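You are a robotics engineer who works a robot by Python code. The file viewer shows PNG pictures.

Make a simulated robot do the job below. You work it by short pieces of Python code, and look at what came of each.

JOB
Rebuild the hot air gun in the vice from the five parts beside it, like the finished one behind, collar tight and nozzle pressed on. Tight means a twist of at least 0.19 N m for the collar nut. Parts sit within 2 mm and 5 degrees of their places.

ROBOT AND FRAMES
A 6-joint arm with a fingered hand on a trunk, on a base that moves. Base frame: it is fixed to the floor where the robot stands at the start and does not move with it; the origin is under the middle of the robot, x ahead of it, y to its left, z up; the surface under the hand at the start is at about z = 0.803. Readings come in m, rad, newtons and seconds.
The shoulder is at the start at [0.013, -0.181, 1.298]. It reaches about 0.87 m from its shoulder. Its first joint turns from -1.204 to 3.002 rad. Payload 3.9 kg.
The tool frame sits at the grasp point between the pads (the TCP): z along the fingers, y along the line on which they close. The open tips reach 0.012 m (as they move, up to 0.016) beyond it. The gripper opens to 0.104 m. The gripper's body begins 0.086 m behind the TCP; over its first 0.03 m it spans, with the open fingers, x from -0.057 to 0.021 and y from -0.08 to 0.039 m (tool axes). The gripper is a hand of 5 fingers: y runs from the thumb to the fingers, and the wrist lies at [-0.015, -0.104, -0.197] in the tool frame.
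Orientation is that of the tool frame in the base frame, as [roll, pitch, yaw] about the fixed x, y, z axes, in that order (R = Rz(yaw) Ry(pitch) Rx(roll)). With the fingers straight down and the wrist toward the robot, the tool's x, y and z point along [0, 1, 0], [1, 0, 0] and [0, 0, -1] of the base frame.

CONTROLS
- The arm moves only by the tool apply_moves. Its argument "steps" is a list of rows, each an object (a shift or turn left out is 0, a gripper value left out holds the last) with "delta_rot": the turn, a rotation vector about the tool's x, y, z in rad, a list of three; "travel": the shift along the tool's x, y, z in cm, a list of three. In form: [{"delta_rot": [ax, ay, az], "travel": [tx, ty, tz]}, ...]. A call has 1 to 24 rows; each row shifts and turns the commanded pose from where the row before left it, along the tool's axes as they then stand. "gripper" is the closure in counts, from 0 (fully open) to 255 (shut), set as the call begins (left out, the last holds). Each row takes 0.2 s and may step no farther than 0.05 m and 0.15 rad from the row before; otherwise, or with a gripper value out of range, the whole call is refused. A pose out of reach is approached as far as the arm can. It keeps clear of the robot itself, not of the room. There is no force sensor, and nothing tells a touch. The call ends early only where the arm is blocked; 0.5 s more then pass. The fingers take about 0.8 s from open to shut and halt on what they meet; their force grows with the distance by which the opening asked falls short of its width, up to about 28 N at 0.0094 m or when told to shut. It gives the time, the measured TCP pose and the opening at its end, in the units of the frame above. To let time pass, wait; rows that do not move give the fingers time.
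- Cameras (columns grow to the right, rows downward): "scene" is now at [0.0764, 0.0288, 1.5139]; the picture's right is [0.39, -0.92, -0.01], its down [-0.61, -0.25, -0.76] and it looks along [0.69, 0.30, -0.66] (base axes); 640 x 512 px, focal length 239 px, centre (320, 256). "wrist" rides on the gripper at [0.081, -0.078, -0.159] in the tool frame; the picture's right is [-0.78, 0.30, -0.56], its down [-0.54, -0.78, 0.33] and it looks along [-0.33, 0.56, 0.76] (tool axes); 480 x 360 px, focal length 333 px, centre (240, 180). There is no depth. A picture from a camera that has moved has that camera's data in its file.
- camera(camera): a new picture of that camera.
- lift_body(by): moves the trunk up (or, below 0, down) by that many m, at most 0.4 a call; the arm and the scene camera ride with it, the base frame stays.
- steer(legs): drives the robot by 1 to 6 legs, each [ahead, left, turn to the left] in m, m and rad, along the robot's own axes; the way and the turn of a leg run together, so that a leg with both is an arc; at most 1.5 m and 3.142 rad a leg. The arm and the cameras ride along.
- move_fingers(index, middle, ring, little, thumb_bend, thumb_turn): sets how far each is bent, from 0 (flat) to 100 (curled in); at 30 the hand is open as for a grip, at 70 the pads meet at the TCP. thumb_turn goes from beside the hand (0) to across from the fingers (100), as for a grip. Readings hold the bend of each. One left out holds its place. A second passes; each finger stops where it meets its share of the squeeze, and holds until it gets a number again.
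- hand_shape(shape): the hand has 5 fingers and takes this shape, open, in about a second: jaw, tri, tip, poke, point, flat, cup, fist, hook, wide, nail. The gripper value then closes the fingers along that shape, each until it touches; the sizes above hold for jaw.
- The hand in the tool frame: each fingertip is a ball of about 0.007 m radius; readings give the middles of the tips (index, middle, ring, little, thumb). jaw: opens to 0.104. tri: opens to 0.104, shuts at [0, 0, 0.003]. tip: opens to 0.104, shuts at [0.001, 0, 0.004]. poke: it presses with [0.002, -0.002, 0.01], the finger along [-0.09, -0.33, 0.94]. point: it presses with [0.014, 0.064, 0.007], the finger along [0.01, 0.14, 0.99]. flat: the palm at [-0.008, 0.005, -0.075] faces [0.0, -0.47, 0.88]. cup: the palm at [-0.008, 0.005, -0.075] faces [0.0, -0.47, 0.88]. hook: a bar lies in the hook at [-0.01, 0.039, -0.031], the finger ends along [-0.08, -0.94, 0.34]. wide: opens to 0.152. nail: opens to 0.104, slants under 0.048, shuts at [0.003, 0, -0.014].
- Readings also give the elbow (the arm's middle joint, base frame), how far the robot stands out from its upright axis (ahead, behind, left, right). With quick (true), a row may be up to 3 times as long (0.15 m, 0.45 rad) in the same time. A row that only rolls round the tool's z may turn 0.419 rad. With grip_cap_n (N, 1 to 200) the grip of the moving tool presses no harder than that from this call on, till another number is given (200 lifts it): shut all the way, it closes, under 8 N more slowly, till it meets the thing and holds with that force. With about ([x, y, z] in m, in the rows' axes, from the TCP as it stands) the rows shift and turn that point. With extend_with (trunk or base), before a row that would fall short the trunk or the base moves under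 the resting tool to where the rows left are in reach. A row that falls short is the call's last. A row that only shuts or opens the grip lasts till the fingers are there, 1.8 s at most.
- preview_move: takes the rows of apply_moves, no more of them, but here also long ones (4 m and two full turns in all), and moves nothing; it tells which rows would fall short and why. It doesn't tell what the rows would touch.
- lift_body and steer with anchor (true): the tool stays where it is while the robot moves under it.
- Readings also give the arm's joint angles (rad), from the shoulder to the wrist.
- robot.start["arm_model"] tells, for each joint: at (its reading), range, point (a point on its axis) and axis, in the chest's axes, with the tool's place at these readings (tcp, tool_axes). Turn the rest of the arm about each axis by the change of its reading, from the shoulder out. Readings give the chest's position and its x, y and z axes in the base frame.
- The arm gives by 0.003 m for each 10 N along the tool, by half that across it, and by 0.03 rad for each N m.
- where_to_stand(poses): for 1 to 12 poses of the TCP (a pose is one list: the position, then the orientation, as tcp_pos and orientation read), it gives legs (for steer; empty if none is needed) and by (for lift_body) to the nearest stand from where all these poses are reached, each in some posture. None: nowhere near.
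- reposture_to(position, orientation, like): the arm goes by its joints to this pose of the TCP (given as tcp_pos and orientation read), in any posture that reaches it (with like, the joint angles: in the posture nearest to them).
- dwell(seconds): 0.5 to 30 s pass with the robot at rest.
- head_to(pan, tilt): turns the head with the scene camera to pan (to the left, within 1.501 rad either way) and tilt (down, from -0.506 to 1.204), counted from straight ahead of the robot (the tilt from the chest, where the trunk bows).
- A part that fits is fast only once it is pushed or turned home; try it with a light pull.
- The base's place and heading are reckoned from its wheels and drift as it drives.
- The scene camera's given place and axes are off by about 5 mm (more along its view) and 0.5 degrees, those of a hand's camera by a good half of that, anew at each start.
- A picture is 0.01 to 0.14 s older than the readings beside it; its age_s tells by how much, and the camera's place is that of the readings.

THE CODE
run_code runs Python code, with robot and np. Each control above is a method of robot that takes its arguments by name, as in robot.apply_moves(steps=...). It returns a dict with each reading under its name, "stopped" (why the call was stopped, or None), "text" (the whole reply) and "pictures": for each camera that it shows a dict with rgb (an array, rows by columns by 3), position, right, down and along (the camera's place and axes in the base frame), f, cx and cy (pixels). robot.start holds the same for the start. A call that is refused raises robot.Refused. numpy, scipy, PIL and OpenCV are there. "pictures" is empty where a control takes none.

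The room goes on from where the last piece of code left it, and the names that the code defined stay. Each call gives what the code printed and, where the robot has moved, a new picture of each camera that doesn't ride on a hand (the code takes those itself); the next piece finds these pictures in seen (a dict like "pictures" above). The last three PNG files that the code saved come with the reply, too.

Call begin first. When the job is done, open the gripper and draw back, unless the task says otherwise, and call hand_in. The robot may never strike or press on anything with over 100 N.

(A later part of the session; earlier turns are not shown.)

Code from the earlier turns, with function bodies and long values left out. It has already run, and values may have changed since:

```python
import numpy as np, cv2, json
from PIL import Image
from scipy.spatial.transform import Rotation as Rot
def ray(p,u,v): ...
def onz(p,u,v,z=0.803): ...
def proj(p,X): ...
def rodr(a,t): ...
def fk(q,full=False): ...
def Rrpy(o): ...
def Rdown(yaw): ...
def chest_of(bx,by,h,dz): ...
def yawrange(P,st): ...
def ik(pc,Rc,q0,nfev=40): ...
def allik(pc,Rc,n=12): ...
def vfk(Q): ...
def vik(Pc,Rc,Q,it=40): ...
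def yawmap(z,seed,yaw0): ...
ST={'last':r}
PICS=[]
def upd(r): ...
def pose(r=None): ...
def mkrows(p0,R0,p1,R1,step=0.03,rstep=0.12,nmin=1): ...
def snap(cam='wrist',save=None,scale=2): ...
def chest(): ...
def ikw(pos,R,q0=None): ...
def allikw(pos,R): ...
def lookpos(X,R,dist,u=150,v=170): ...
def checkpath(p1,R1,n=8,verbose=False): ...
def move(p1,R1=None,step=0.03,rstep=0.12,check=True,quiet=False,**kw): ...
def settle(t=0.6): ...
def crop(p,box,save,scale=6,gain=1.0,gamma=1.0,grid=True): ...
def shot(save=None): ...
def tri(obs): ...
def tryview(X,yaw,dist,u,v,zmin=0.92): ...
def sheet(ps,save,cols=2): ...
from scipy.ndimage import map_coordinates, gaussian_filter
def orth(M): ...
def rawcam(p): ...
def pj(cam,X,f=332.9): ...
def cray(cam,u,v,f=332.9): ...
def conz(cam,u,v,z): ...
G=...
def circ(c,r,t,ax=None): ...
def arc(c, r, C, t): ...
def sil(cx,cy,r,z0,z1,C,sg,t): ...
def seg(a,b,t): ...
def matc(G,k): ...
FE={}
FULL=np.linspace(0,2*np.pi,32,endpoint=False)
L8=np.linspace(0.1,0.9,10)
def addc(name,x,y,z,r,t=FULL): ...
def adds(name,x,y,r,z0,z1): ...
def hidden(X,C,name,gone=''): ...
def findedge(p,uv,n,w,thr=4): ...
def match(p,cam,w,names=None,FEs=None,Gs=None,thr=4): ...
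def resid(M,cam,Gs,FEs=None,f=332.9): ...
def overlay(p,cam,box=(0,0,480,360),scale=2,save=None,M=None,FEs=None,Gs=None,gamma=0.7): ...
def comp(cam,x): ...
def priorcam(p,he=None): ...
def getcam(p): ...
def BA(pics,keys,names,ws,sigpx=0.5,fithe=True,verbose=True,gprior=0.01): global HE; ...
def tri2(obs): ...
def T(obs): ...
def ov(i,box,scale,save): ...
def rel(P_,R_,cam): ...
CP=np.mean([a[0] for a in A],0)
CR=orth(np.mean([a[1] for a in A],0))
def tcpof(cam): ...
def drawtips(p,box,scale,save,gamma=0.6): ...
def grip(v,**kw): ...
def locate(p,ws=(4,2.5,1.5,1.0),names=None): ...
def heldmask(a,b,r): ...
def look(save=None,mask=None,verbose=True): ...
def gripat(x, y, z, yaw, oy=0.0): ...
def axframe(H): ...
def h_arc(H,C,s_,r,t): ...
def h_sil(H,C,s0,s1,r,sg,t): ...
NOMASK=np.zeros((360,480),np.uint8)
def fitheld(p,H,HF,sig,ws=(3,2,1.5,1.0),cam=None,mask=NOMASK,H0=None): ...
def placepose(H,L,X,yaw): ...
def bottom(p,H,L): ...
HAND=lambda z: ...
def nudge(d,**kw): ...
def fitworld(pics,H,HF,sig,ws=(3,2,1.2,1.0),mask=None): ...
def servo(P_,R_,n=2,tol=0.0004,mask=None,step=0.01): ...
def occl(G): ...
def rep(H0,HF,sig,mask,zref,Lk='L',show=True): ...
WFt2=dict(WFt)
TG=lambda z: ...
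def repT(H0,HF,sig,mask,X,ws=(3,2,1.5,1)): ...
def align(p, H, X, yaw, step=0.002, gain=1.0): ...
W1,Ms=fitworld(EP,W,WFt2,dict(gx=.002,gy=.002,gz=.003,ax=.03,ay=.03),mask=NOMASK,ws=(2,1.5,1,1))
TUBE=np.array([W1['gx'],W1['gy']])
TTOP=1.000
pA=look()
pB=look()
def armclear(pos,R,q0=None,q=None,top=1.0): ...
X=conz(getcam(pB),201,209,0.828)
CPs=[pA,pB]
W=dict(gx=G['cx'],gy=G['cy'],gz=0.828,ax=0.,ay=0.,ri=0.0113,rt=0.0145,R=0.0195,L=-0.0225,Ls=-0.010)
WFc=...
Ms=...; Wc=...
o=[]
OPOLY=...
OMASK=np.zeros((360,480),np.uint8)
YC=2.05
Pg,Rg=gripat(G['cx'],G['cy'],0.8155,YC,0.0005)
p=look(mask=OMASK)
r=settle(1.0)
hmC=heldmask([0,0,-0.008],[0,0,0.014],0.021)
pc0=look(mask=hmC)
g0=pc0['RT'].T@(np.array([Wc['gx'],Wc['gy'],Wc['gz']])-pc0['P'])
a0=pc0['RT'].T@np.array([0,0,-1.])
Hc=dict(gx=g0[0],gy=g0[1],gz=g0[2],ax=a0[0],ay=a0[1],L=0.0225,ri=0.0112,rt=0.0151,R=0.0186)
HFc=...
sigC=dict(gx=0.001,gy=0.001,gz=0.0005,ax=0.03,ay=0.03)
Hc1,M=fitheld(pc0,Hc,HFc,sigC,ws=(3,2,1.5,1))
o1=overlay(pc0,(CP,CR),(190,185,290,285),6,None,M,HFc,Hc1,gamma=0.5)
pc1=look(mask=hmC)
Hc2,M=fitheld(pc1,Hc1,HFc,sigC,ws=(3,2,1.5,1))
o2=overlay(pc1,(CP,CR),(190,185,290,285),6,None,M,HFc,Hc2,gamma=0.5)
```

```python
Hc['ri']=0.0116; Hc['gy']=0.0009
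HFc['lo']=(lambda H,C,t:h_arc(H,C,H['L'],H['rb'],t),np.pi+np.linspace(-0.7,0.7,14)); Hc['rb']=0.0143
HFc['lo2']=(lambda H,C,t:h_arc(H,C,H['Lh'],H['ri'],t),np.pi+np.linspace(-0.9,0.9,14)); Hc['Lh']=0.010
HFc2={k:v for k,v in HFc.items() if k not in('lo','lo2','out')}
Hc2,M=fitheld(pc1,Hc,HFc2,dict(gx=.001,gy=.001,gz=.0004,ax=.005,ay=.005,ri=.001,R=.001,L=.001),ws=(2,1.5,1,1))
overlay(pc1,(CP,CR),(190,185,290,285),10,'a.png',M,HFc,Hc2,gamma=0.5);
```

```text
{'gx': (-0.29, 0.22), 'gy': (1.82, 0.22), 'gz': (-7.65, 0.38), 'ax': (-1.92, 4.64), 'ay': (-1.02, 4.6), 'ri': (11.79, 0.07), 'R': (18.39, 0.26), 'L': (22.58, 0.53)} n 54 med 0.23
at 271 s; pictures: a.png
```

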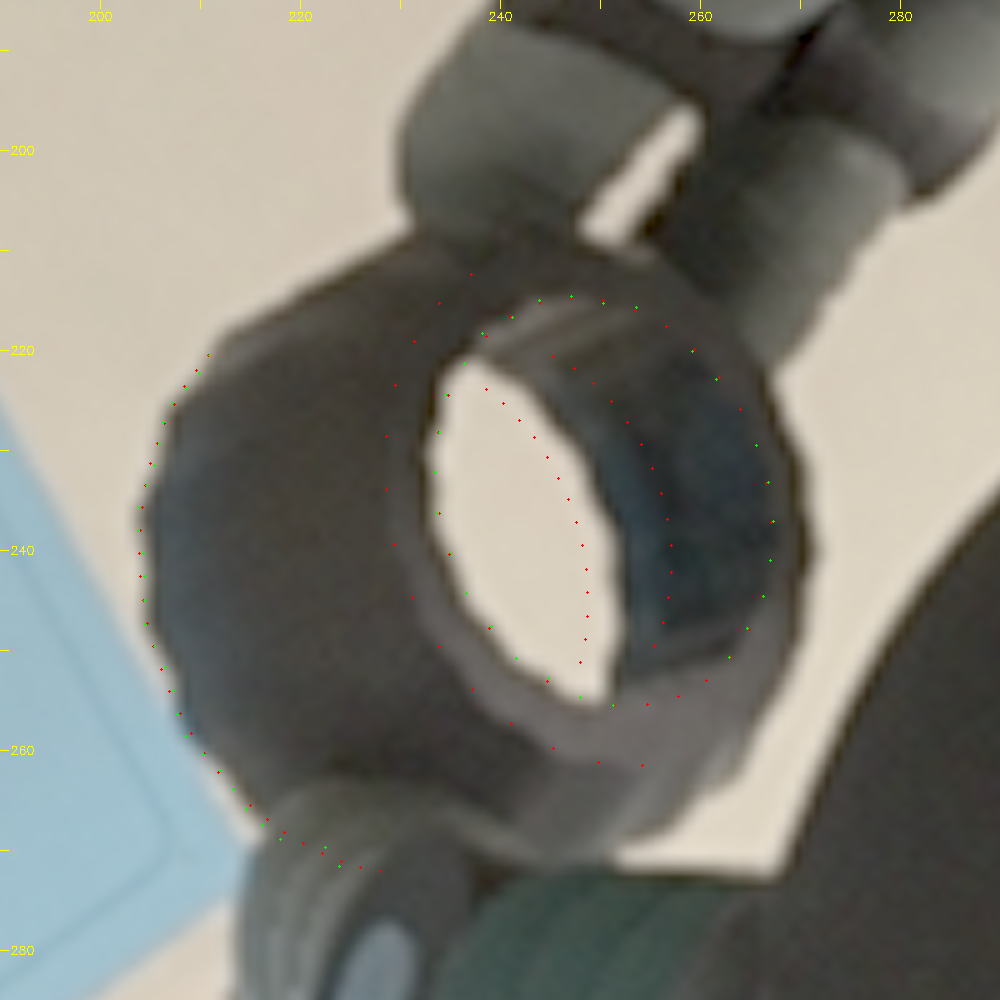

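```python
WT=dict(W1)
for k in('sa','sb'): FE['k_'+k]=(lambda G,C,t,k=k:WFt2[k][0](WT,C,t),L8)
FE['k_out']=(lambda G,C,t:WFt2['out'][0](WT,C,t),FULL[::2]); FE['k_in']=(lambda G,C,t:WFt2['in'][0](WT,C,t),FULL[::2])
Hc2['ax']=0.0;Hc2['ay']=0.0; Hc2['gy']=0.0016
YP=2.05
TG=lambda z:np.array([TUBE[0],TUBE[1],z])
Pt,Rt=placepose(Hc2,Hc2['L'],TG(TTOP+0.025),YP)
move([0.60,0.24,Pt[2]],quiet=True); move(Pt,Rt,step=0.02)
sigC=dict(gx=0.001,gy=0.001); HFc3={'in':HFc['in'],'bot':HFc['bot']}
p,H_,e=repT(Hc2,HFc3,sigC,hmC,TG(TTOP),ws=(1.5,1))
nudge([-e[0],-e[1],0.005-e[2]],step=0.005)
p,H_,e=repT(Hc2,HFc3,sigC,hmC,TG(TTOP),ws=(1.5,1))
overlay(p,getcam(p),(130,185,290,305),7,'a.png',p['M'],gamma=0.6);
```

```text
at [0.5188 0.1484 1.0381] err mm [ 2.6 -2.1 -1.8] rot err [ 0.001   0.0023 -0.005 ] q [0.234, 0.264, 0.0, 2.11, 0.168, -1.695, 0.225] open 0.0323
pic 112 true [0.5177 0.1497 1.0375] -cmd mm [ 1.6 -0.8 -2.5] rot mrad [ 1.4  0.5 -3.9] fit (155, 0.05) dx [ 0.  -0.5 -0.3 -0.8  0.1 -0.1]
{'gx': (-0.33, 0.06), 'gy': (1.77, 0.07)} n 54 med 0.24
  bottom-target mm [ 1.76 -0.75 22.55] axis [-5.0e-04  1.4e-03 -1.0e+00] tips [[0.0086, 0.0224, 0.0041], [-0.009, 0.0231, 0.0032], [0.0004, -0.0227, 0.003]]
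pic 113 true [0.5163 0.15   1.0209] -cmd mm [ 1.9 -1.2 -1.5] rot mrad [ 0.7  1.3 -3.9] fit (140, 0.04) dx [-0.7 -0.2  0.6  1.5 -1.2  1.1]
{'gx': (-0.14, 0.06), 'gy': (1.5, 0.06)} n 57 med 0.19
  bottom-target mm [-0.08 -0.36  5.99] axis [-1.3e-03  7.0e-04 -1.0e+00] tips [[0.0086, 0.0224, 0.0041], [-0.0092, 0.0229, 0.0036], [0.0004, -0.0227, 0.003]]
at 277 s; pictures: scene, a.png
```

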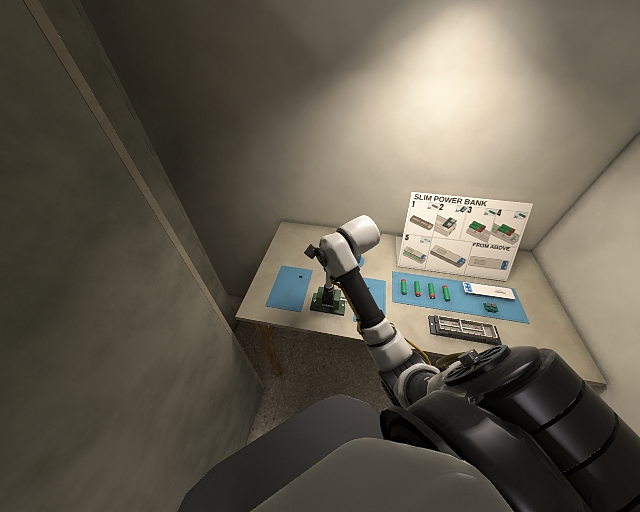

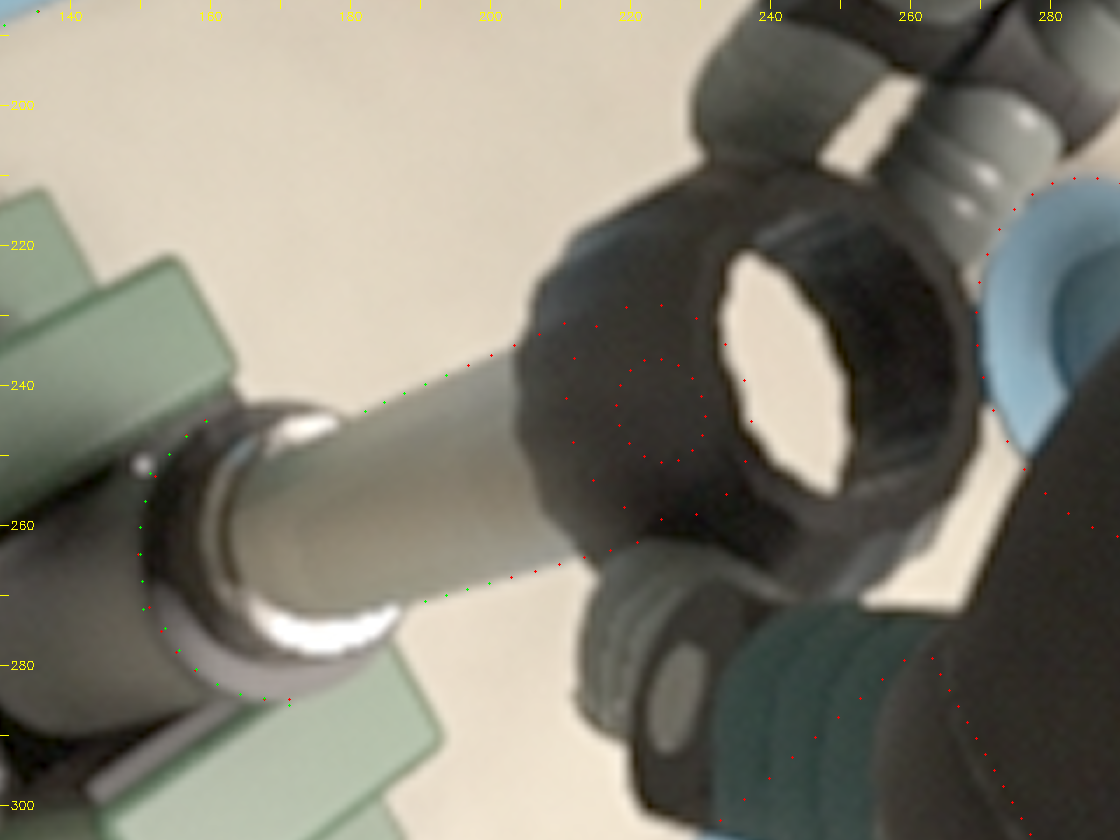

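```python
out=[]
for dz in (-0.012,-0.006,-0.006,-0.010):
    nudge([-e[0]*0.6,-e[1]*0.6,dz],step=0.002)
    p,H_,e=repT(Hc2,HFc3,sigC,hmC,TG(TTOP),ws=(1.5,1)); out.append(crop(p,(150,190,290,295),None,4,gamma=0.6))
    if (p['P'][2]-ST['cmd'][0][2])>0.0008 or np.hypot(e[0],e[1])>0.002: print('halt'); break
while len(out)<4: out.append(out[-1]*0)
Image.fromarray(np.vstack([np.hstack(out[:2]),np.hstack(out[2:])])).save('a.png')
```

```text
pic 114 true [0.5159 0.1509 1.0093] -cmd mm [ 1.5 -0.6 -1.1] rot mrad [ 1.1  1.2 -3.7] fit (132, 0.04) dx [ 0.4 -0.1  0.5  1.2  0.9  0.6]
{'gx': (0.02, 0.06), 'gy': (0.99, 0.07)} n 55 med 0.26
  bottom-target mm [-0.92  0.36 -5.62] axis [-0.0012  0.0011 -1.    ] tips [[0.0086, 0.0224, 0.0041], [-0.0086, 0.0229, 0.0037], [-0.0003, -0.0245, 0.0038]]
pic 115 true [0.516  0.15   1.0035] -cmd mm [ 1.  -1.3 -0.9] rot mrad [ 1.2  2.2 -4.3] fit (124, 0.05) dx [-0.5 -0.6  1.1  2.  -0.5  0.5]
{'gx': (0.21, 0.07), 'gy': (1.0, 0.08)} n 46 med 0.27
  bottom-target mm [ -0.97  -0.33 -11.41] axis [-0.0022  0.0012 -1.    ] tips [[0.0082, 0.0231, 0.0044], [-0.0086, 0.0229, 0.0037], [0.0003, -0.0244, 0.0041]]
pic 116 true [0.517  0.1508 0.997 ] -cmd mm [ 1.5 -0.7 -1.4] rot mrad [ 0.6  2.  -4.5] fit (123, 0.05) dx [-0.2  0.3  0.2  0.1  0.3 -0.2]
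{'gx': (-0.04, 0.07), 'gy': (1.41, 0.08)} n 46 med 0.3
  bottom-target mm [  0.56   0.39 -17.97] axis [-2.e-03  6.e-04 -1.e+00] tips [[0.0095, 0.0228, 0.0042], [-0.0086, 0.0229, 0.0037], [0.0014, -0.0249, 0.0032]]
pic 117 true [0.5164 0.1502 0.9874] -cmd mm [ 1.2 -1.  -1. ] rot mrad [ 0.5  2.2 -3.8] fit (120, 0.05) dx [-0.2 -0.1  1.2 -0.9  1.7  1.2]
{'gx': (-0.02, 0.08), 'gy': (1.33, 0.09)} n 34 med 0.3
  bottom-target mm [ -0.12  -0.17 -27.54] axis [-2.2e-03  5.0e-04 -1.0e+00] tips [[0.0095, 0.0228, 0.0042], [-0.0086, 0.0229, 0.0037], [0.0005, -0.0236, 0.0028]]
at 285 s; pictures: scene, a.png
```

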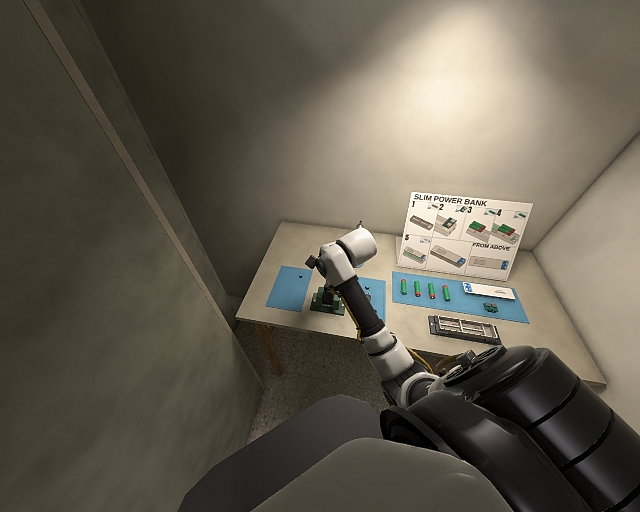

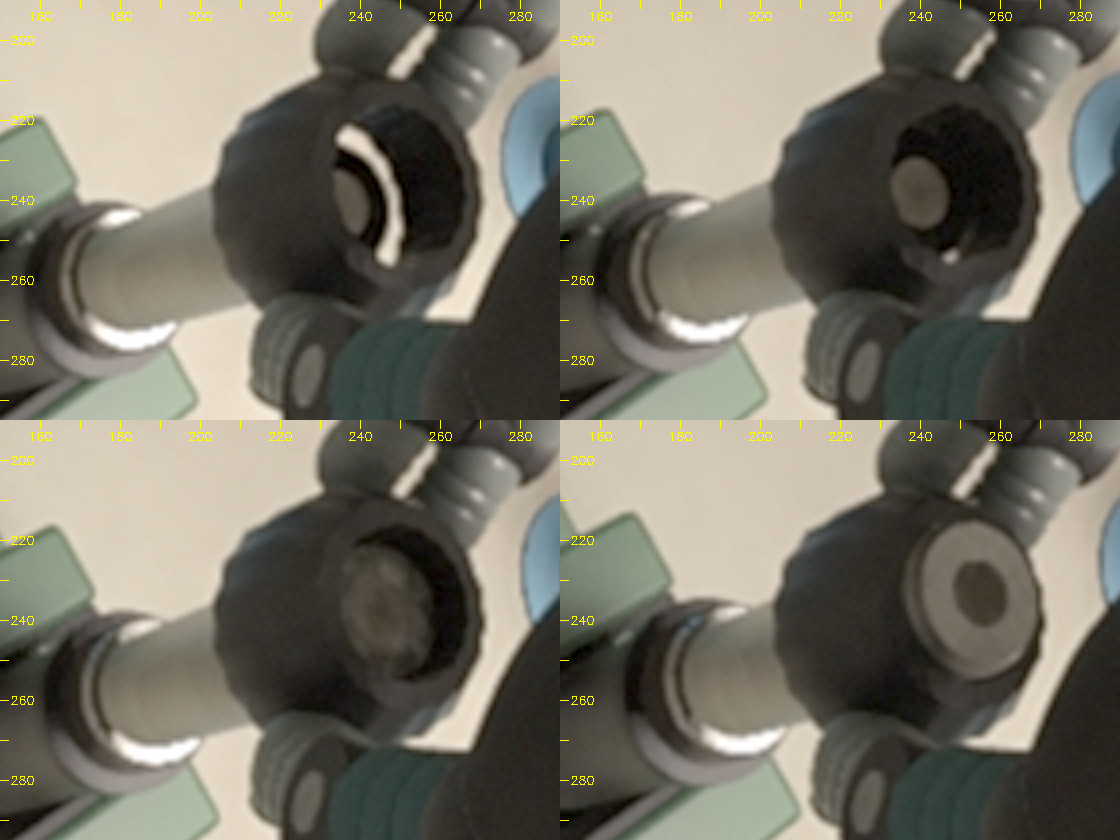

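```python
FE.pop('k_out');FE.pop('k_in')
hmC=heldmask([0,0,-0.07],[0,0,0.014],0.021)
HFc4={'bot':HFc['bot']}
out=[]
for dz in (-0.015,-0.015,-0.010,-0.006):
    nudge([-e[0]*0.5,-e[1]*0.5,dz],step=0.003)
    p=look(mask=hmC); b,a=bottom(p,Hc2,Hc2['L']); e=b-HAND(G['hz']); print('  e',(e*1000).round(1),ST['last']['fingertips']); out.append(crop(p,(170,150,370,300),None,3,gamma=0.5))
    if (p['P'][2]-ST['cmd'][0][2])>0.0005 or np.hypot(e[0],e[1])>0.002: print('halt'); break
while len(out)<4: out.append(out[-1]*0)
Image.fromarray(np.vstack([np.hstack(out[:2]),np.hstack(out[2:])])).save('a.png')
```

```text
pic 118 true [0.5165 0.1501 0.9724] -cmd mm [ 1.2 -1.2 -1. ] rot mrad [ 0.7  2.9 -4.2] fit (120, 0.06) dx [-1.2  0.   0.3  0.1 -1.  -0.1]
  e [-0.3 -0.  35.3] [[0.0095, 0.0228, 0.0042], [-0.0083, 0.0229, 0.0037], [-0.0248, -0.0056, -0.0663], [-0.0363, -0.006, -0.0713], [0.0011, -0.0241, 0.0033]]
pic 119 true [0.5161 0.1509 0.9574] -cmd mm [ 0.6 -0.4 -1. ] rot mrad [-0.3  1.7 -4.4] fit (118, 0.05) dx [-0.5  0.2  0.8 -1.  -0.8  0.3]
  e [-0.7  0.8 20.4] [[0.0095, 0.0228, 0.0042], [-0.0083, 0.0229, 0.0037], [-0.0248, -0.0056, -0.0663], [-0.0363, -0.006, -0.0713], [0.0, -0.0237, 0.0029]]
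pic 120 true [0.5161 0.1495 0.9469] -cmd mm [ 0.3 -1.5 -1.4] rot mrad [ 0.5  1.6 -4.5] fit (116, 0.04) dx [-0.1 -0.   0.1  0.6 -0.2 -0.1]
  e [-0.7 -0.7  9.9] [[0.0081, 0.022, 0.0035], [-0.0075, 0.0223, 0.0041], [-0.0245, -0.0035, -0.0646], [-0.0375, -0.0049, -0.0708], [0.0, -0.0218, 0.0032]]
pic 121 true [0.5172 0.1503 0.9409] -cmd mm [ 1.  -1.  -1.5] rot mrad [-0.1  2.2 -4.7] fit (113, 0.04) dx [ 0.1  0.4  0.1 -0.3  1.3 -0.2]
  e [0.4 0.1 3.8] [[0.0081, 0.022, 0.0035], [-0.0075, 0.0223, 0.0041], [-0.0245, -0.0035, -0.0646], [-0.0375, -0.0049, -0.0708], [0.0, -0.0218, 0.0032]]
at 292 s; pictures: scene, a.png
```

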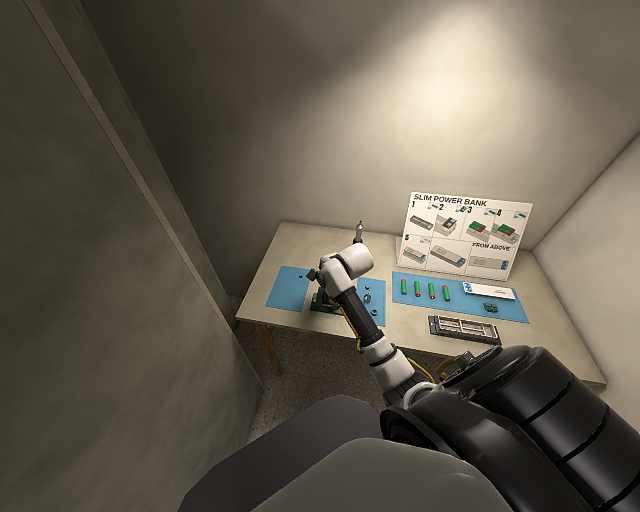

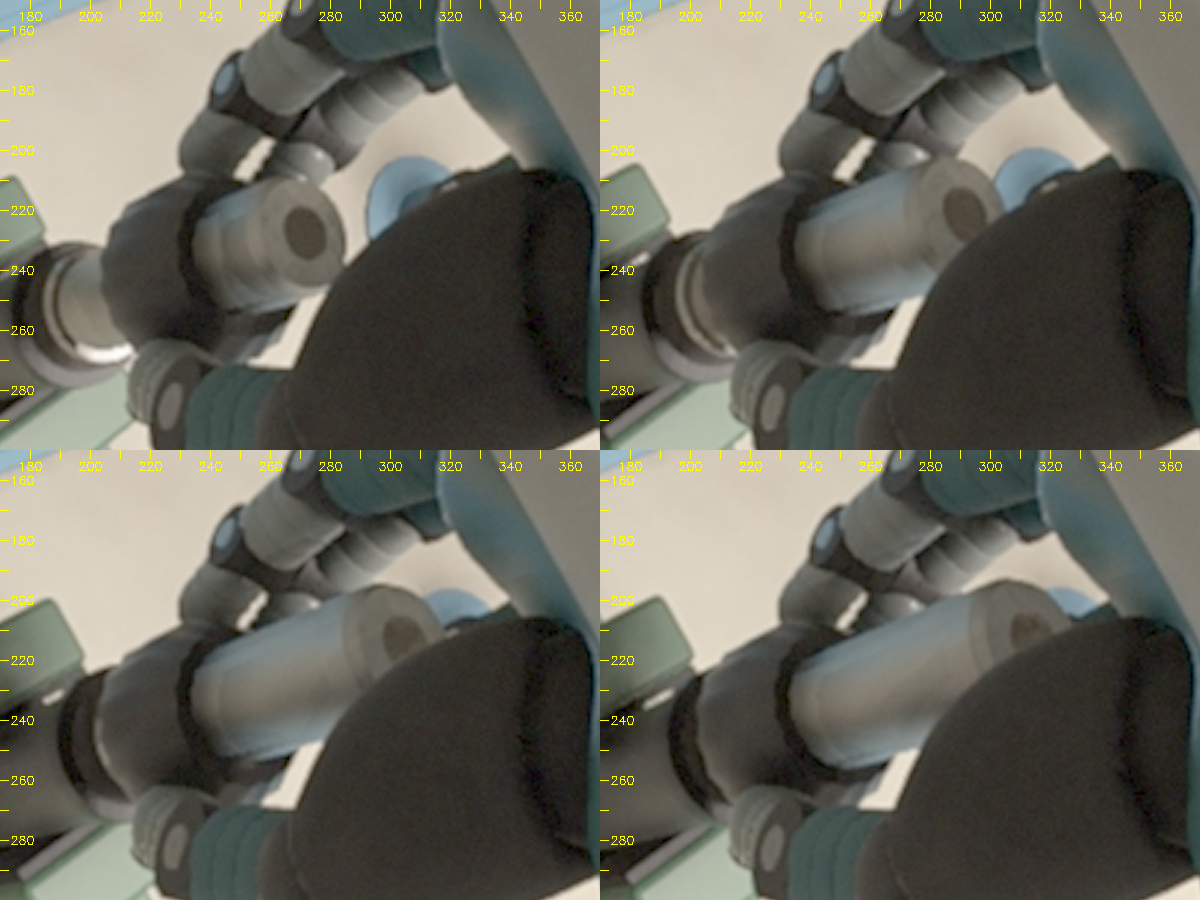

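```python
out=[]
for dz in (-0.003,-0.002,-0.002,-0.002):
    nudge([-e[0]*0.5,-e[1]*0.5,dz],step=0.001)
    p=look(mask=hmC); b,a=bottom(p,Hc2,Hc2['L']); e=b-HAND(G['hz']); print('  e',(e*1000).round(1),ST['last']['fingertips']); out.append(crop(p,(170,150,370,300),None,3,gamma=0.5))
    if (p['P'][2]-ST['cmd'][0][2])>0.0002 or np.hypot(e[0],e[1])>0.002: print('halt'); break
while len(out)<4: out.append(out[-1]*0)
Image.fromarray(np.vstack([np.hstack(out[:2]),np.hstack(out[2:])])).save('a.png')
```

```text
pic 122 true [0.5169 0.1494 0.9375] -cmd mm [ 1.  -1.8 -1.8] rot mrad [ 1.2  2.7 -3.7] fit (106, 0.04) dx [-0.7 -0.3  0.3 -0.  -0.7 -0.1]
  e [ 0.1 -0.7  0.5] [[0.0081, 0.022, 0.0035], [-0.0075, 0.0223, 0.0041], [-0.0245, -0.0035, -0.0646], [-0.0375, -0.0049, -0.0708], [0.0, -0.0218, 0.0032]]
pic 123 true [0.5167 0.1502 0.9358] -cmd mm [ 0.8 -1.3 -1.5] rot mrad [ 0.2  1.3 -4.6] fit (106, 0.04) dx [ 0.   0.2  0.4 -0.7  0.2 -0.7]
  e [-0.1  0.1 -1.2] [[0.0081, 0.022, 0.0035], [-0.0075, 0.0223, 0.0041], [-0.0245, -0.0035, -0.0646], [-0.0375, -0.0049, -0.0708], [0.0, -0.0218, 0.0032]]
pic 124 true [0.5165 0.151  0.9342] -cmd mm [ 0.6 -0.5 -1.2] rot mrad [ 0.7  1.1 -4.8] fit (107, 0.04) dx [-0.6  0.2  0.6 -0.8 -1.5 -1.8]
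  e [-0.3  0.9 -2.9] [[0.0081, 0.022, 0.0035], [-0.0075, 0.0223, 0.0041], [-0.0245, -0.0035, -0.0646], [-0.0375, -0.0049, -0.0708], [0.0, -0.0218, 0.0032]]
pic 125 true [0.5174 0.151  0.9315] -cmd mm [ 1.4 -0.1 -1.9] rot mrad [ 0.2  2.2 -3.4] fit (106, 0.04) dx [ 0.1  0.4 -0.8 -0.   0.5  0.4]
  e [ 0.7  0.9 -5.6] [[0.0085, 0.0209, 0.0041], [-0.0092, 0.0238, 0.003], [-0.0248, -0.0035, -0.0669], [-0.0369, -0.0049, -0.0712], [0.0009, -0.0215, 0.0032]]
at 298 s; pictures: scene, a.png
```

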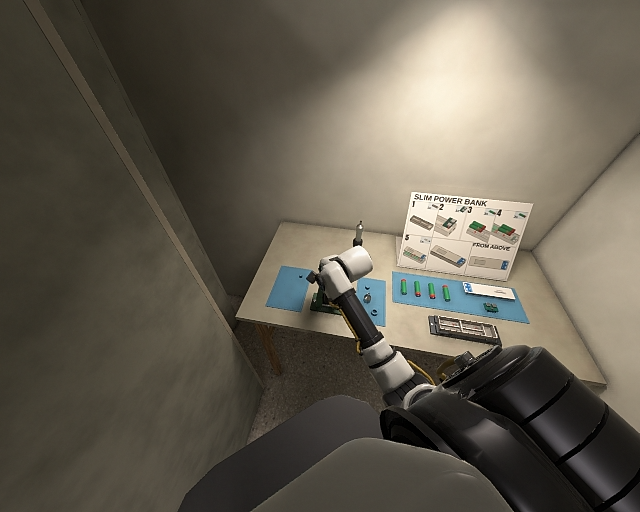

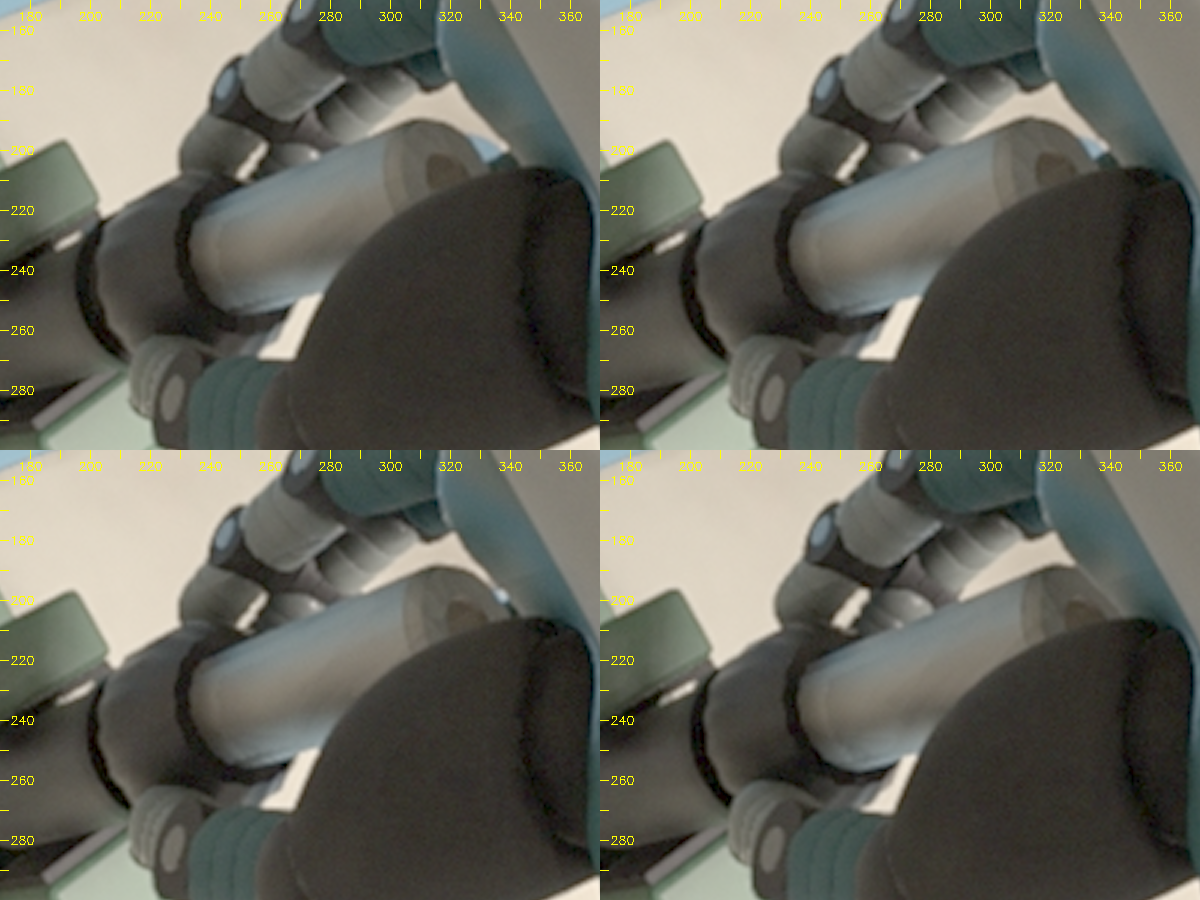

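```python
def Rtilt(yaw,th): return Rdown(yaw)@Rot.from_rotvec([0,th,0]).as_matrix()
for th in (0,0.5,-0.5):
    R=Rtilt(2.0,th); print('th',th,'up in tool',(R.T@[0,0,1]).round(2))
q=np.array(ST['last']['joint angles'])
for th in (0,0.45,0.6):
  for sg in(-1,1):
    qq=q.copy(); 
    for t in np.linspace(0,th,5): qq,e=ikw(HAND(0.925),Rtilt(2.05,t),qq)
    for y in 2.05+sg*np.arange(0,2.3,0.1):
        q2,e=ikw(HAND(0.925),Rtilt(y,th),qq)
        if e>0 or np.abs(q2-qq).max()>0.4: break
        qq=q2; yl=y
    print(th,sg,round(yl,2),armclear(None,None,q=qq))
```

```text
th 0 up in tool [ 0.  0. -1.]
th 0.5 up in tool [ 0.48  0.   -0.88]
th -0.5 up in tool [-0.48  0.   -0.88]
0 -1 0.15 (np.float64(0.048), array([0.499, 0.178, 1.035]), 'elbow', array([0.217, 0.116, 1.071]), array([ 0.5 , -0.08,  0.  ,  1.22, -0.69, -1.97,  1.87]))
0 1 3.95 (np.float64(0.048), array([0.55 , 0.141, 1.035]), 'elbow', array([ 0.304, -0.005,  1.101]), array([ 0.55,  0.38,  0.  ,  1.29,  1.01, -1.99, -1.65]))
0.45 -1 -0.15 (np.float64(0.071), array([0.462, 0.189, 1.018]), 'elbow', array([0.172, 0.12 , 1.055]), array([ 0.38, -0.17,  0.  ,  1.28, -0.92, -1.83,  2.38]))
0.45 1 3.55 (np.float64(0.071), array([0.587, 0.148, 1.017]), 'elbow', array([0.346, 0.038, 1.153]), array([ 0.81,  0.34,  0.  ,  0.77,  0.93, -1.99, -1.3 ]))
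0.6 -1 -0.15 (np.float64(0.081), array([0.449, 0.191, 1.007]), 'elbow', array([0.15 , 0.117, 1.048]), array([ 0.31, -0.2 ,  0.  ,  1.3 , -1.04, -1.72,  2.49]))
0.6 1 3.35 (np.float64(0.081), array([0.597, 0.137, 1.007]), 'elbow', array([0.364, 0.042, 1.182]), array([ 0.91,  0.36,  0.  ,  0.51,  0.96, -1.91, -1.2 ]))
at 298 s; pictures: none, as the robot has not moved
```

```python
def yawof(R): return np.arctan2(R[1,0],R[0,0])
def turn(dpsi,dz=0.0,rstep=0.08,ctr=None):
    P0,R0=ST['cmd']; c=ST['ctr'] if ctr is None else ctr
    n=max(1,int(np.ceil(abs(dpsi)/rstep))); rows=[]; Pp,Rp=P0,R0
    for k in range(1,n+1):
        Rz=rodr([0,0,1.],dpsi*k/n); Pn=c+Rz@(P0-c)+np.array([0,0,dz*k/n]); Rn=Rz@R0
        rows+=mkrows(Pp,Rp,Pn,Rn,0.05,0.149); Pp,Rp=Pn,Rn
    ST['cmd']=(Pp,Rp)
    for i in range(0,len(rows),24):
        r=upd(robot.apply_moves(steps=rows[i:i+24]))
        if r['stopped']: print('STOPPED',r['stopped']); ST['cmd']=pose(); break
    return r
ST['ctr']=ST['cmd'][0]+ST['cmd'][1]@np.array([0,0.0012,0])
nudge([-0.0005,-0.0006,0]); ST['ctr']=ST['cmd'][0]+ST['cmd'][1]@np.array([0,0.0012,0])
out=[crop(PICS[-1],(185,170,345,290),None,4,gamma=0.45)]
for k in range(3):
    turn(-0.35,-0.0001)
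    p=look(mask=hmC); b,a=bottom(p,Hc2,Hc2['L']); e=b-HAND(G['hz']); print('  e',(e*1000).round(1),ST['last']['fingertips']); out.append(crop(p,(185,170,345,290),None,4,gamma=0.45))
    ST['ctr']=ST['ctr']-np.array([e[0],e[1],0])*0.5; nudge([-e[0]*0.5,-e[1]*0.5,0])
Image.fromarray(np.vstack([np.hstack(out[:2]),np.hstack(out[2:])])).save('a.png')
```

```text
pic 126 true [0.5172 0.1505 0.9315] -cmd mm [ 1.8 -0.4 -1.8] rot mrad [-1.5 -2.9  0.6] fit (80, 0.04) dx [-0.2 -0.  -0.2  0.6 -1.4 -0.9]
  e [ 0.5 -0.2 -5.6] [[0.0095, 0.0219, 0.004], [-0.0086, 0.0232, 0.0035], [-0.0248, -0.0035, -0.0669], [-0.0369, -0.0049, -0.0712], [0.0009, -0.0215, 0.0032]]
pic 127 true [0.517  0.1514 0.9321] -cmd mm [ 1.8  0.  -1. ] rot mrad [ 2.3 -1.9  0.6] fit (73, 0.03) dx [-0.  -0.6  0.9  1.4 -0.  -0.5]
  e [ 0.2  0.2 -4.9] [[0.0088, 0.0221, 0.0036], [-0.0091, 0.0239, 0.0042], [-0.0248, -0.0035, -0.0669], [-0.0369, -0.0049, -0.0712], [0.0009, -0.0215, 0.0032]]
pic 128 true [0.5175 0.151  0.9313] -cmd mm [ 2.2 -0.6 -1.7] rot mrad [-4.  -5.7  6.1] fit (78, 0.07) dx [ 0.2 -0.5 -0.4  1.7  0.1  0.1]
  e [ 0.5 -0.7 -5.7] [[0.0088, 0.0221, 0.0036], [-0.0099, 0.0234, 0.0038], [-0.0248, -0.0035, -0.0669], [-0.0369, -0.0049, -0.0712], [0.0009, -0.0215, 0.0032]]
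at 305 s; pictures: scene, a.png
```

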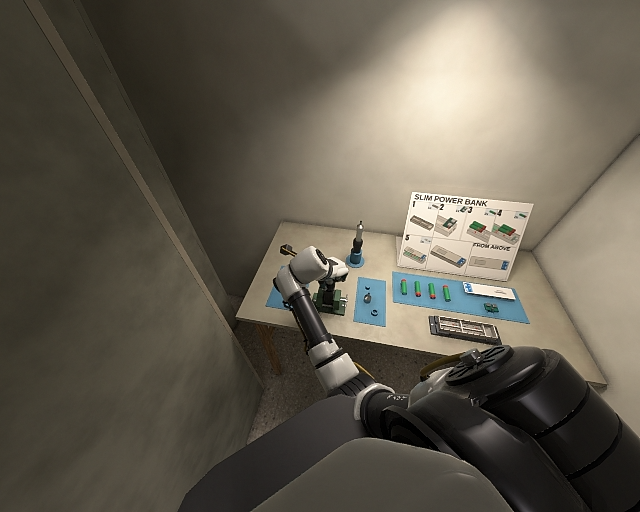

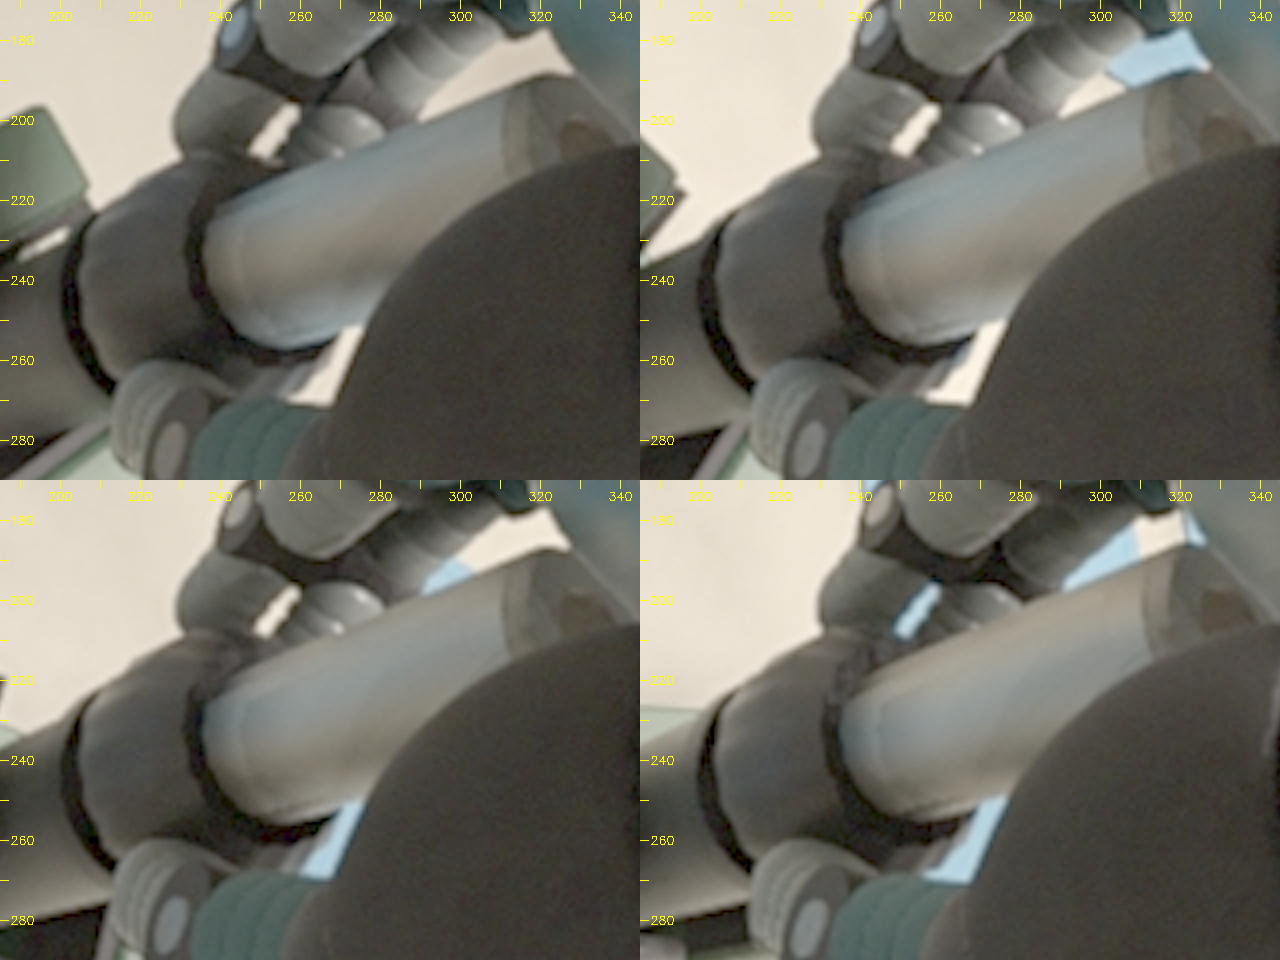

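```python
def gapprof(p,zs=np.arange(0.900,0.942,0.00025),ang=np.linspace(-0.6,0.6,25),R=0.0182):
    cam=getcam(p); g=gaussian_filter(p['rgb'].astype(np.float32).mean(2),0.4); out=[]
    for z in zs:
        uv,_=pj(cam,arc([G['hx'],G['hy'],z],R,cam[0],ang)); out.append(map_coordinates(g,[uv[:,1]-0.5,uv[:,0]-0.5],order=1).mean())
    return zs,np.array(out)
def gap(p):
    zs,v=gapprof(p); d=np.gradient(gaussian_filter(v,1.5),zs*1000)
    m=(zs>0.9075)&(zs<0.9125); i=np.where(m)[0][d[m].argmin()]
    m=(zs>zs[i])&(zs<0.924); j=np.where(m)[0][d[m].argmax()]
    return round(zs[i]*1000,2),round(zs[j]*1000,2),round((zs[j]-zs[i])*1000,2),d[i].round(1),d[j].round(1)
for i in range(122,129): print(i,gap(PICS[i]))
pb_=PICS[-1]
grip(140); grip(110); p=look(mask=hmC); print(gap(p))
Image.fromarray(np.hstack([crop(q,(185,170,345,290),None,4,gamma=0.45) for q in (pb_,p)])).save('a.png')
```

```text
122 (np.float64(911.5), np.float64(920.75), np.float64(9.25), np.float32(-6.4), np.float32(8.3))
123 (np.float64(911.0), np.float64(918.25), np.float64(7.25), np.float32(-6.9), np.float32(10.0))
124 (np.float64(910.75), np.float64(916.5), np.float64(5.75), np.float32(-7.2), np.float32(11.6))
125 (np.float64(911.0), np.float64(917.75), np.float64(6.75), np.float32(-6.3), np.float32(10.1))
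126 (np.float64(911.0), np.float64(917.5), np.float64(6.5), np.float32(-6.9), np.float32(11.1))
127 (np.float64(911.25), np.float64(917.75), np.float64(6.5), np.float32(-5.7), np.float32(8.9))
128 (np.float64(911.25), np.float64(917.5), np.float64(6.25), np.float32(-7.0), np.float32(10.5))
pic 129 true [0.5155 0.1504 0.9319] -cmd mm [ 0.5 -1.7 -1.2] rot mrad [-4.5 -3.3  4.3] fit (80, 0.06) dx [ 0.2 -0.1  0.6 -0.   1.  -0.7]
(np.float64(911.5), np.float64(917.75), np.float64(6.25), np.float32(-6.5), np.float32(11.7))
at 308 s; pictures: scene, a.png
```

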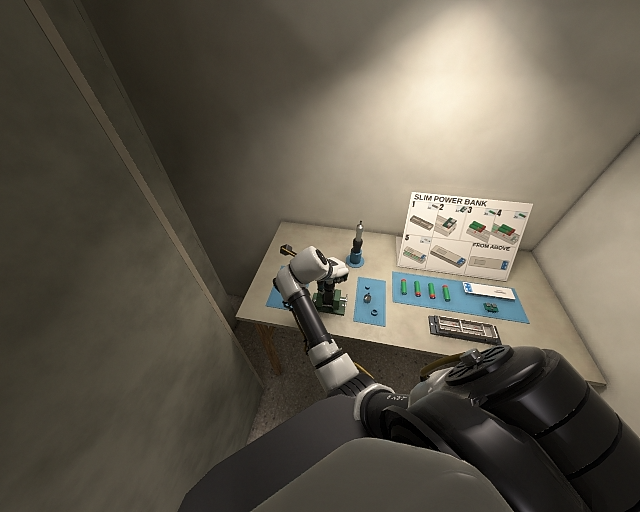

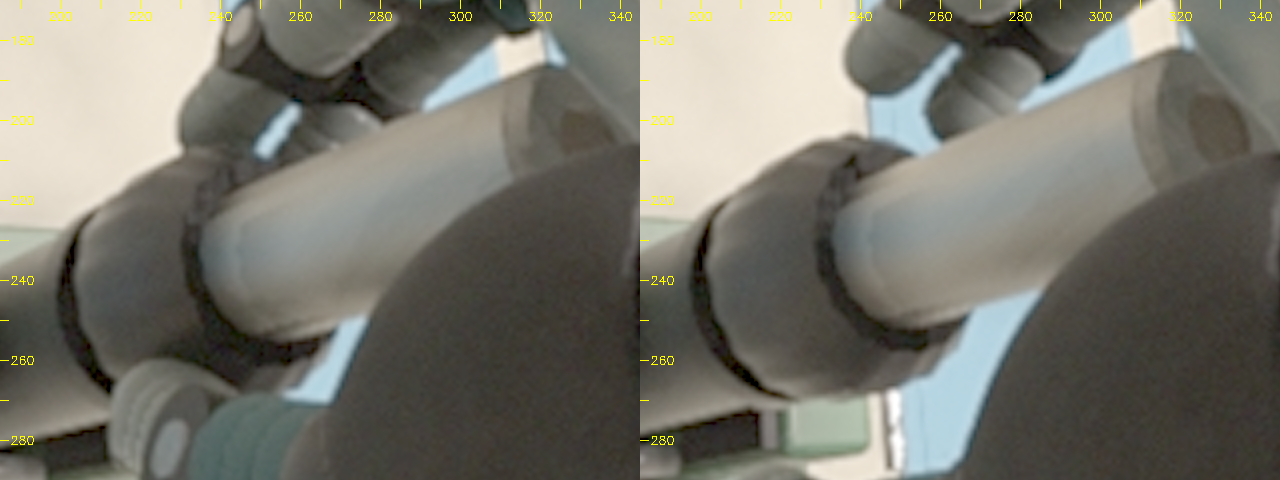

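```python
print('jaw corner',tri2([(PICS[8],123,147),(PICS[11],178,249),(PICS[16],188,293)]))
TH=0.5
def collarpose(yaw,zg,oy=0.001):
    R=Rtilt(yaw,TH); return HAND(zg)-R@np.array([0,oy,0.0035]),R
y0=yawof(ST['cmd'][1]); print(y0)
nudge([0,0,0.002])
Pg,Rg=collarpose(y0,0.930); move(Pg,Rg,rstep=0.06)
p=look(mask=hmC); print(gap(p)); crop(p,(100,100,400,360),'a.png',3,gamma=0.5)
q=np.array(ST['last']['joint angles'])
for y in np.arange(1.0,3.35,0.2):
    q,e=ikw(*collarpose(y,0.925),q); print(round(y,1),e,armclear(None,None,q=q))
```

```text
jaw corner (array([0.5398, 0.1101, 0.8651]), [[-0.0, 0.3], [1.6, 0.4], [-1.0, -0.8]])
0.9999999999999998
at [0.5168 0.1484 0.932 ] err mm [ 0.2 -1.3 -1.1] rot err [-0.0041  0.001  -0.0038] q [-0.031, 0.007, 0.0, 1.895, -0.449, -1.206, 1.36] open 0.0566
pic 130 true [0.5167 0.1489 0.9314] -cmd mm [ 0.1 -0.8 -1.7] rot mrad [-4.3 -0.9 -2.7] fit (92, 0.07) dx [-0.2 -0.4 -0.5  1.4  0.6  0.4]
(np.float64(911.0), np.float64(915.25), np.float64(4.25), np.float32(-6.8), np.float32(11.3))
1.0 0 (np.float64(0.076), array([0.456, 0.11 , 1.017]), 'elbow', array([ 0.098, -0.005,  1.015]), array([-0.04,  0.02,  0.  ,  1.88, -0.43, -1.19,  1.37]))
1.2 0 (np.float64(0.076), array([0.465, 0.099, 1.017]), 'elbow', array([ 0.108, -0.04 ,  1.017]), array([-0.07,  0.13,  0.  ,  1.93, -0.22, -1.14,  1.21]))
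1.4 0 (np.float64(0.076), array([0.476, 0.089, 1.017]), 'elbow', array([ 0.125, -0.076,  1.025]), array([-0.09,  0.25,  0.  ,  1.95,  0.02, -1.09,  1.06]))
1.6 0 (np.float64(0.076), array([0.489, 0.082, 1.017]), 'elbow', array([ 0.146, -0.109,  1.037]), array([-0.1 ,  0.37,  0.  ,  1.95,  0.27, -1.04,  0.9 ]))
1.8 0 (np.float64(0.076), array([0.503, 0.078, 1.017]), 'elbow', array([ 0.17 , -0.134,  1.053]), array([-0.08,  0.48,  0.  ,  1.92,  0.52, -1.  ,  0.7 ]))
2.0 0 (np.float64(0.076), array([0.518, 0.076, 1.017]), 'elbow', array([ 0.195, -0.147,  1.068]), array([-0.04,  0.57,  0.  ,  1.87,  0.78, -1.01,  0.47]))
2.2 0 (np.float64(0.076), array([0.533, 0.078, 1.017]), 'elbow', array([ 0.218, -0.147,  1.079]), array([ 0.03,  0.62,  0.  ,  1.79,  1.01, -1.07,  0.21]))
2.4 0 (np.float64(0.076), array([0.547, 0.082, 1.017]), 'elbow', array([ 0.241, -0.134,  1.085]), array([ 0.13,  0.63,  0.  ,  1.68,  1.18, -1.19, -0.05]))
2.6 0 (np.float64(0.076), array([0.56 , 0.089, 1.017]), 'elbow', array([ 0.263, -0.112,  1.09 ]), array([ 0.24,  0.6 ,  0.  ,  1.54,  1.27, -1.35, -0.28]))
2.8 0 (np.float64(0.076), array([0.572, 0.099, 1.017]), 'elbow', array([ 0.285, -0.082,  1.096]), array([ 0.37,  0.56,  0.  ,  1.39,  1.29, -1.53, -0.49]))
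3.0 0 (np.float64(0.076), array([0.581, 0.11 , 1.017]), 'elbow', array([ 0.306, -0.048,  1.107]), array([ 0.5 ,  0.5 ,  0.  ,  1.22,  1.25, -1.7 , -0.69]))
3.2 0 (np.float64(0.076), array([0.588, 0.124, 1.017]), 'elbow', array([ 0.326, -0.012,  1.124]), array([ 0.64,  0.44,  0.  ,  1.03,  1.16, -1.84, -0.91]))
at 311 s; pictures: scene, a.png
```

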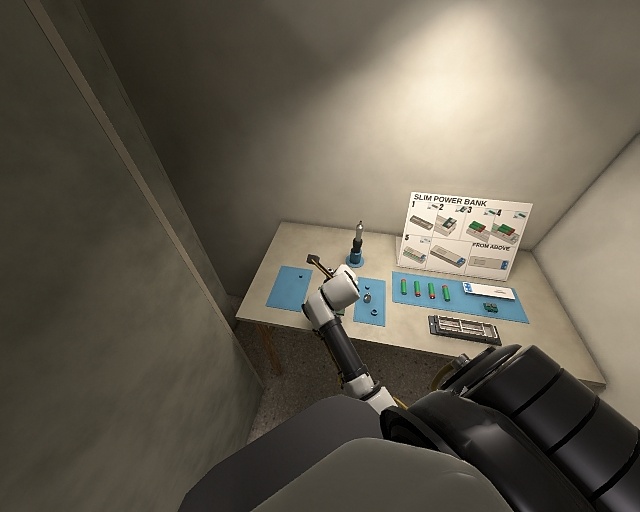

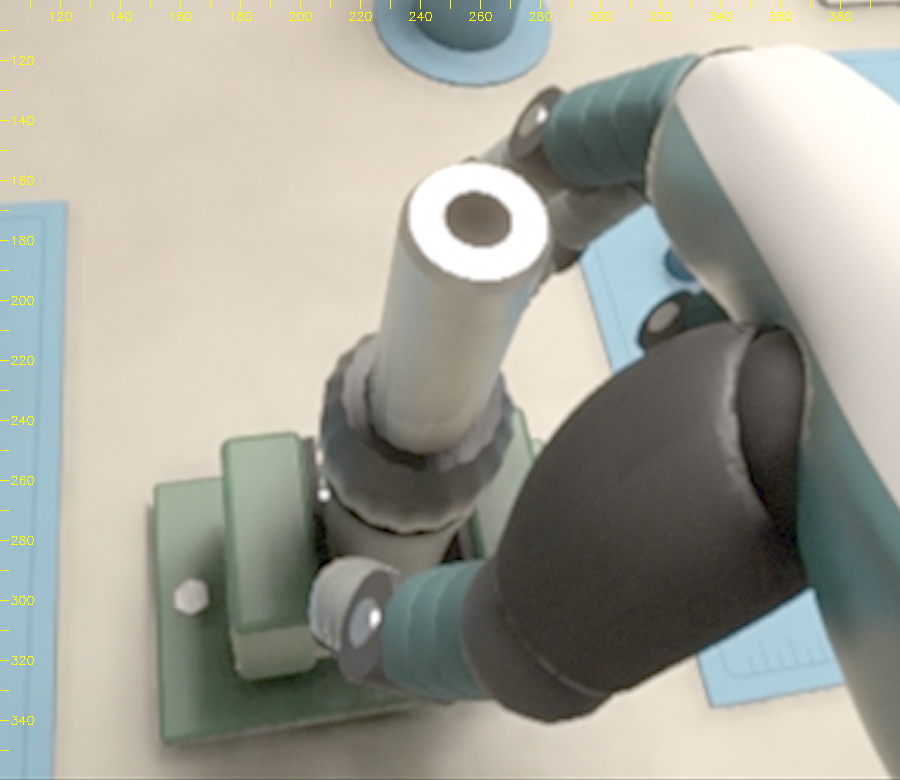

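```python
TH=0.38
def ribs(p,zb,ang=np.linspace(-1.45,1.45,146),r0=0.0185,plot=False):
    cam=getcam(p); a0=np.arctan2(cam[0][1]-G['hy'],cam[0][0]-G['hx']); g=gaussian_filter(p['rgb'].astype(np.float32).mean(2),0.4)
    rs=np.linspace(0.010,0.024,71); A=a0+ang
    im=np.array([map_coordinates(g,(pj(cam,circ(HAND(zb),r,A))[0][:,::-1]-0.5).T,order=1) for r in rs])
    return A,rs,im
OFF=np.array([-0.0003,0.0008,0.0015])
def goyaw(y1,zg):
    y0=yawof(ST['cmd'][1]); y0=y0+2*np.pi if y0<-0.5 else y0
    Pg,Rg=collarpose(y0,zg); move(Pg+OFF,Rg,quiet=True,check=False,rstep=0.06)
    ST['ctr']=HAND(zg)+OFF
    turn(y1-y0,0,rstep=0.12)
def cerr(p): 
    return ((p['P']+p['RT']@np.array([0,0.001,0.0035])-HAND(0))*1000).round(1)
hmK=heldmask([0.03,0,-0.07],[0,0,0.014],0.021)
goyaw(3.1,0.9255); p=look(mask=hmK); print(cerr(p),gap(p)); o=[crop(p,(170,150,330,310),None,4,gamma=0.5)]
e=cerr(p)/1000; nudge([-e[0],-e[1],0]); ST['ctr']=ST['ctr']-[e[0],e[1],0]
grip(140); grip(255,grip_cap_n=7); r=settle(0.5); print(r['fingertips'])
p=look(mask=hmK); print(cerr(p),gap(p)); o.append(crop(p,(170,150,330,310),None,4,gamma=0.5))
for k in range(2):
    turn(-1.15,-0.0004); p=look(mask=hmK); print(cerr(p),gap(p),ST['last']['fingertips']); o.append(crop(p,(170,150,330,310),None,4,gamma=0.5))
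    e=cerr(p)/1000; nudge([-e[0]*.7,-e[1]*.7,0]); ST['ctr']=ST['ctr']-[e[0]*.7,e[1]*.7,0]
Image.fromarray(np.vstack([np.hstack(o[:2]),np.hstack(o[2:])])).save('a.png')
```

```text
pic 131 true [0.52   0.1512 0.9268] -cmd mm [ 0.7  0.9 -3.5] rot mrad [0.7 4.  1.2] fit (35, 0.03) dx [-0.2 -0.2 -0.   0.9 -0.7 -0.1]
[4.000e-01 1.700e+00 9.235e+02] (np.float64(909.75), np.float64(914.0), np.float64(4.25), np.float32(-6.8), np.float32(12.4))
[[0.0089, 0.0229, 0.0043], [-0.0085, 0.023, 0.0037], [-0.0251, -0.0059, -0.0641], [-0.0361, -0.0065, -0.0687], [0.0007, -0.0229, 0.0032]]
pic 132 true [0.5198 0.15   0.9282] -cmd mm [ 0.9  1.4 -2.1] rot mrad [-1.7  4.3  2.3] fit (35, 0.03) dx [-0.8  0.3  0.1 -1.4 -2.7 -0.2]
[2.000e-01 5.000e-01 9.249e+02] (np.float64(912.5), np.float64(917.25), np.float64(4.75), np.float32(-3.0), np.float32(4.4))
pic 133 true [0.5179 0.149  0.9281] -cmd mm [ 0.7  0.8 -1.7] rot mrad [ 5.3 -2.6  2.8] fit (104, 0.07) dx [-0.6 -0.4  0.6  0.1  0.4 -0.5]
[  0.   -0.  924.9] (np.float64(911.25), np.float64(916.25), np.float64(5.0), np.float32(-3.0), np.float32(3.0)) [[0.0089, 0.0229, 0.0043], [-0.0077, 0.0245, 0.0038], [-0.0262, -0.004, -0.0661], [-0.0375, -0.0055, -0.0707], [0.0007, -0.0229, 0.0032]]
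pic 134 true [0.5169 0.1492 0.9278] -cmd mm [ 1.  -0.3 -1.6] rot mrad [ 2.000e-01 -1.300e+00  2.108e+02] fit (85, 0.08) dx [ 0.2  0.7  0.2 -2.2  0.5 -0.9]
[ 2.000e-01 -9.000e-01  9.246e+02] (np.float64(911.0), np.float64(917.0), np.float64(6.0), np.float32(-1.9), np.float32(2.9)) [[0.0089, 0.0229, 0.0043], [-0.0077, 0.0245, 0.0038], [-0.0262, -0.004, -0.0661], [-0.0375, -0.0055, -0.0707], [0.0012, -0.0231, 0.0037]]
at 329 s; pictures: scene, a.png
```

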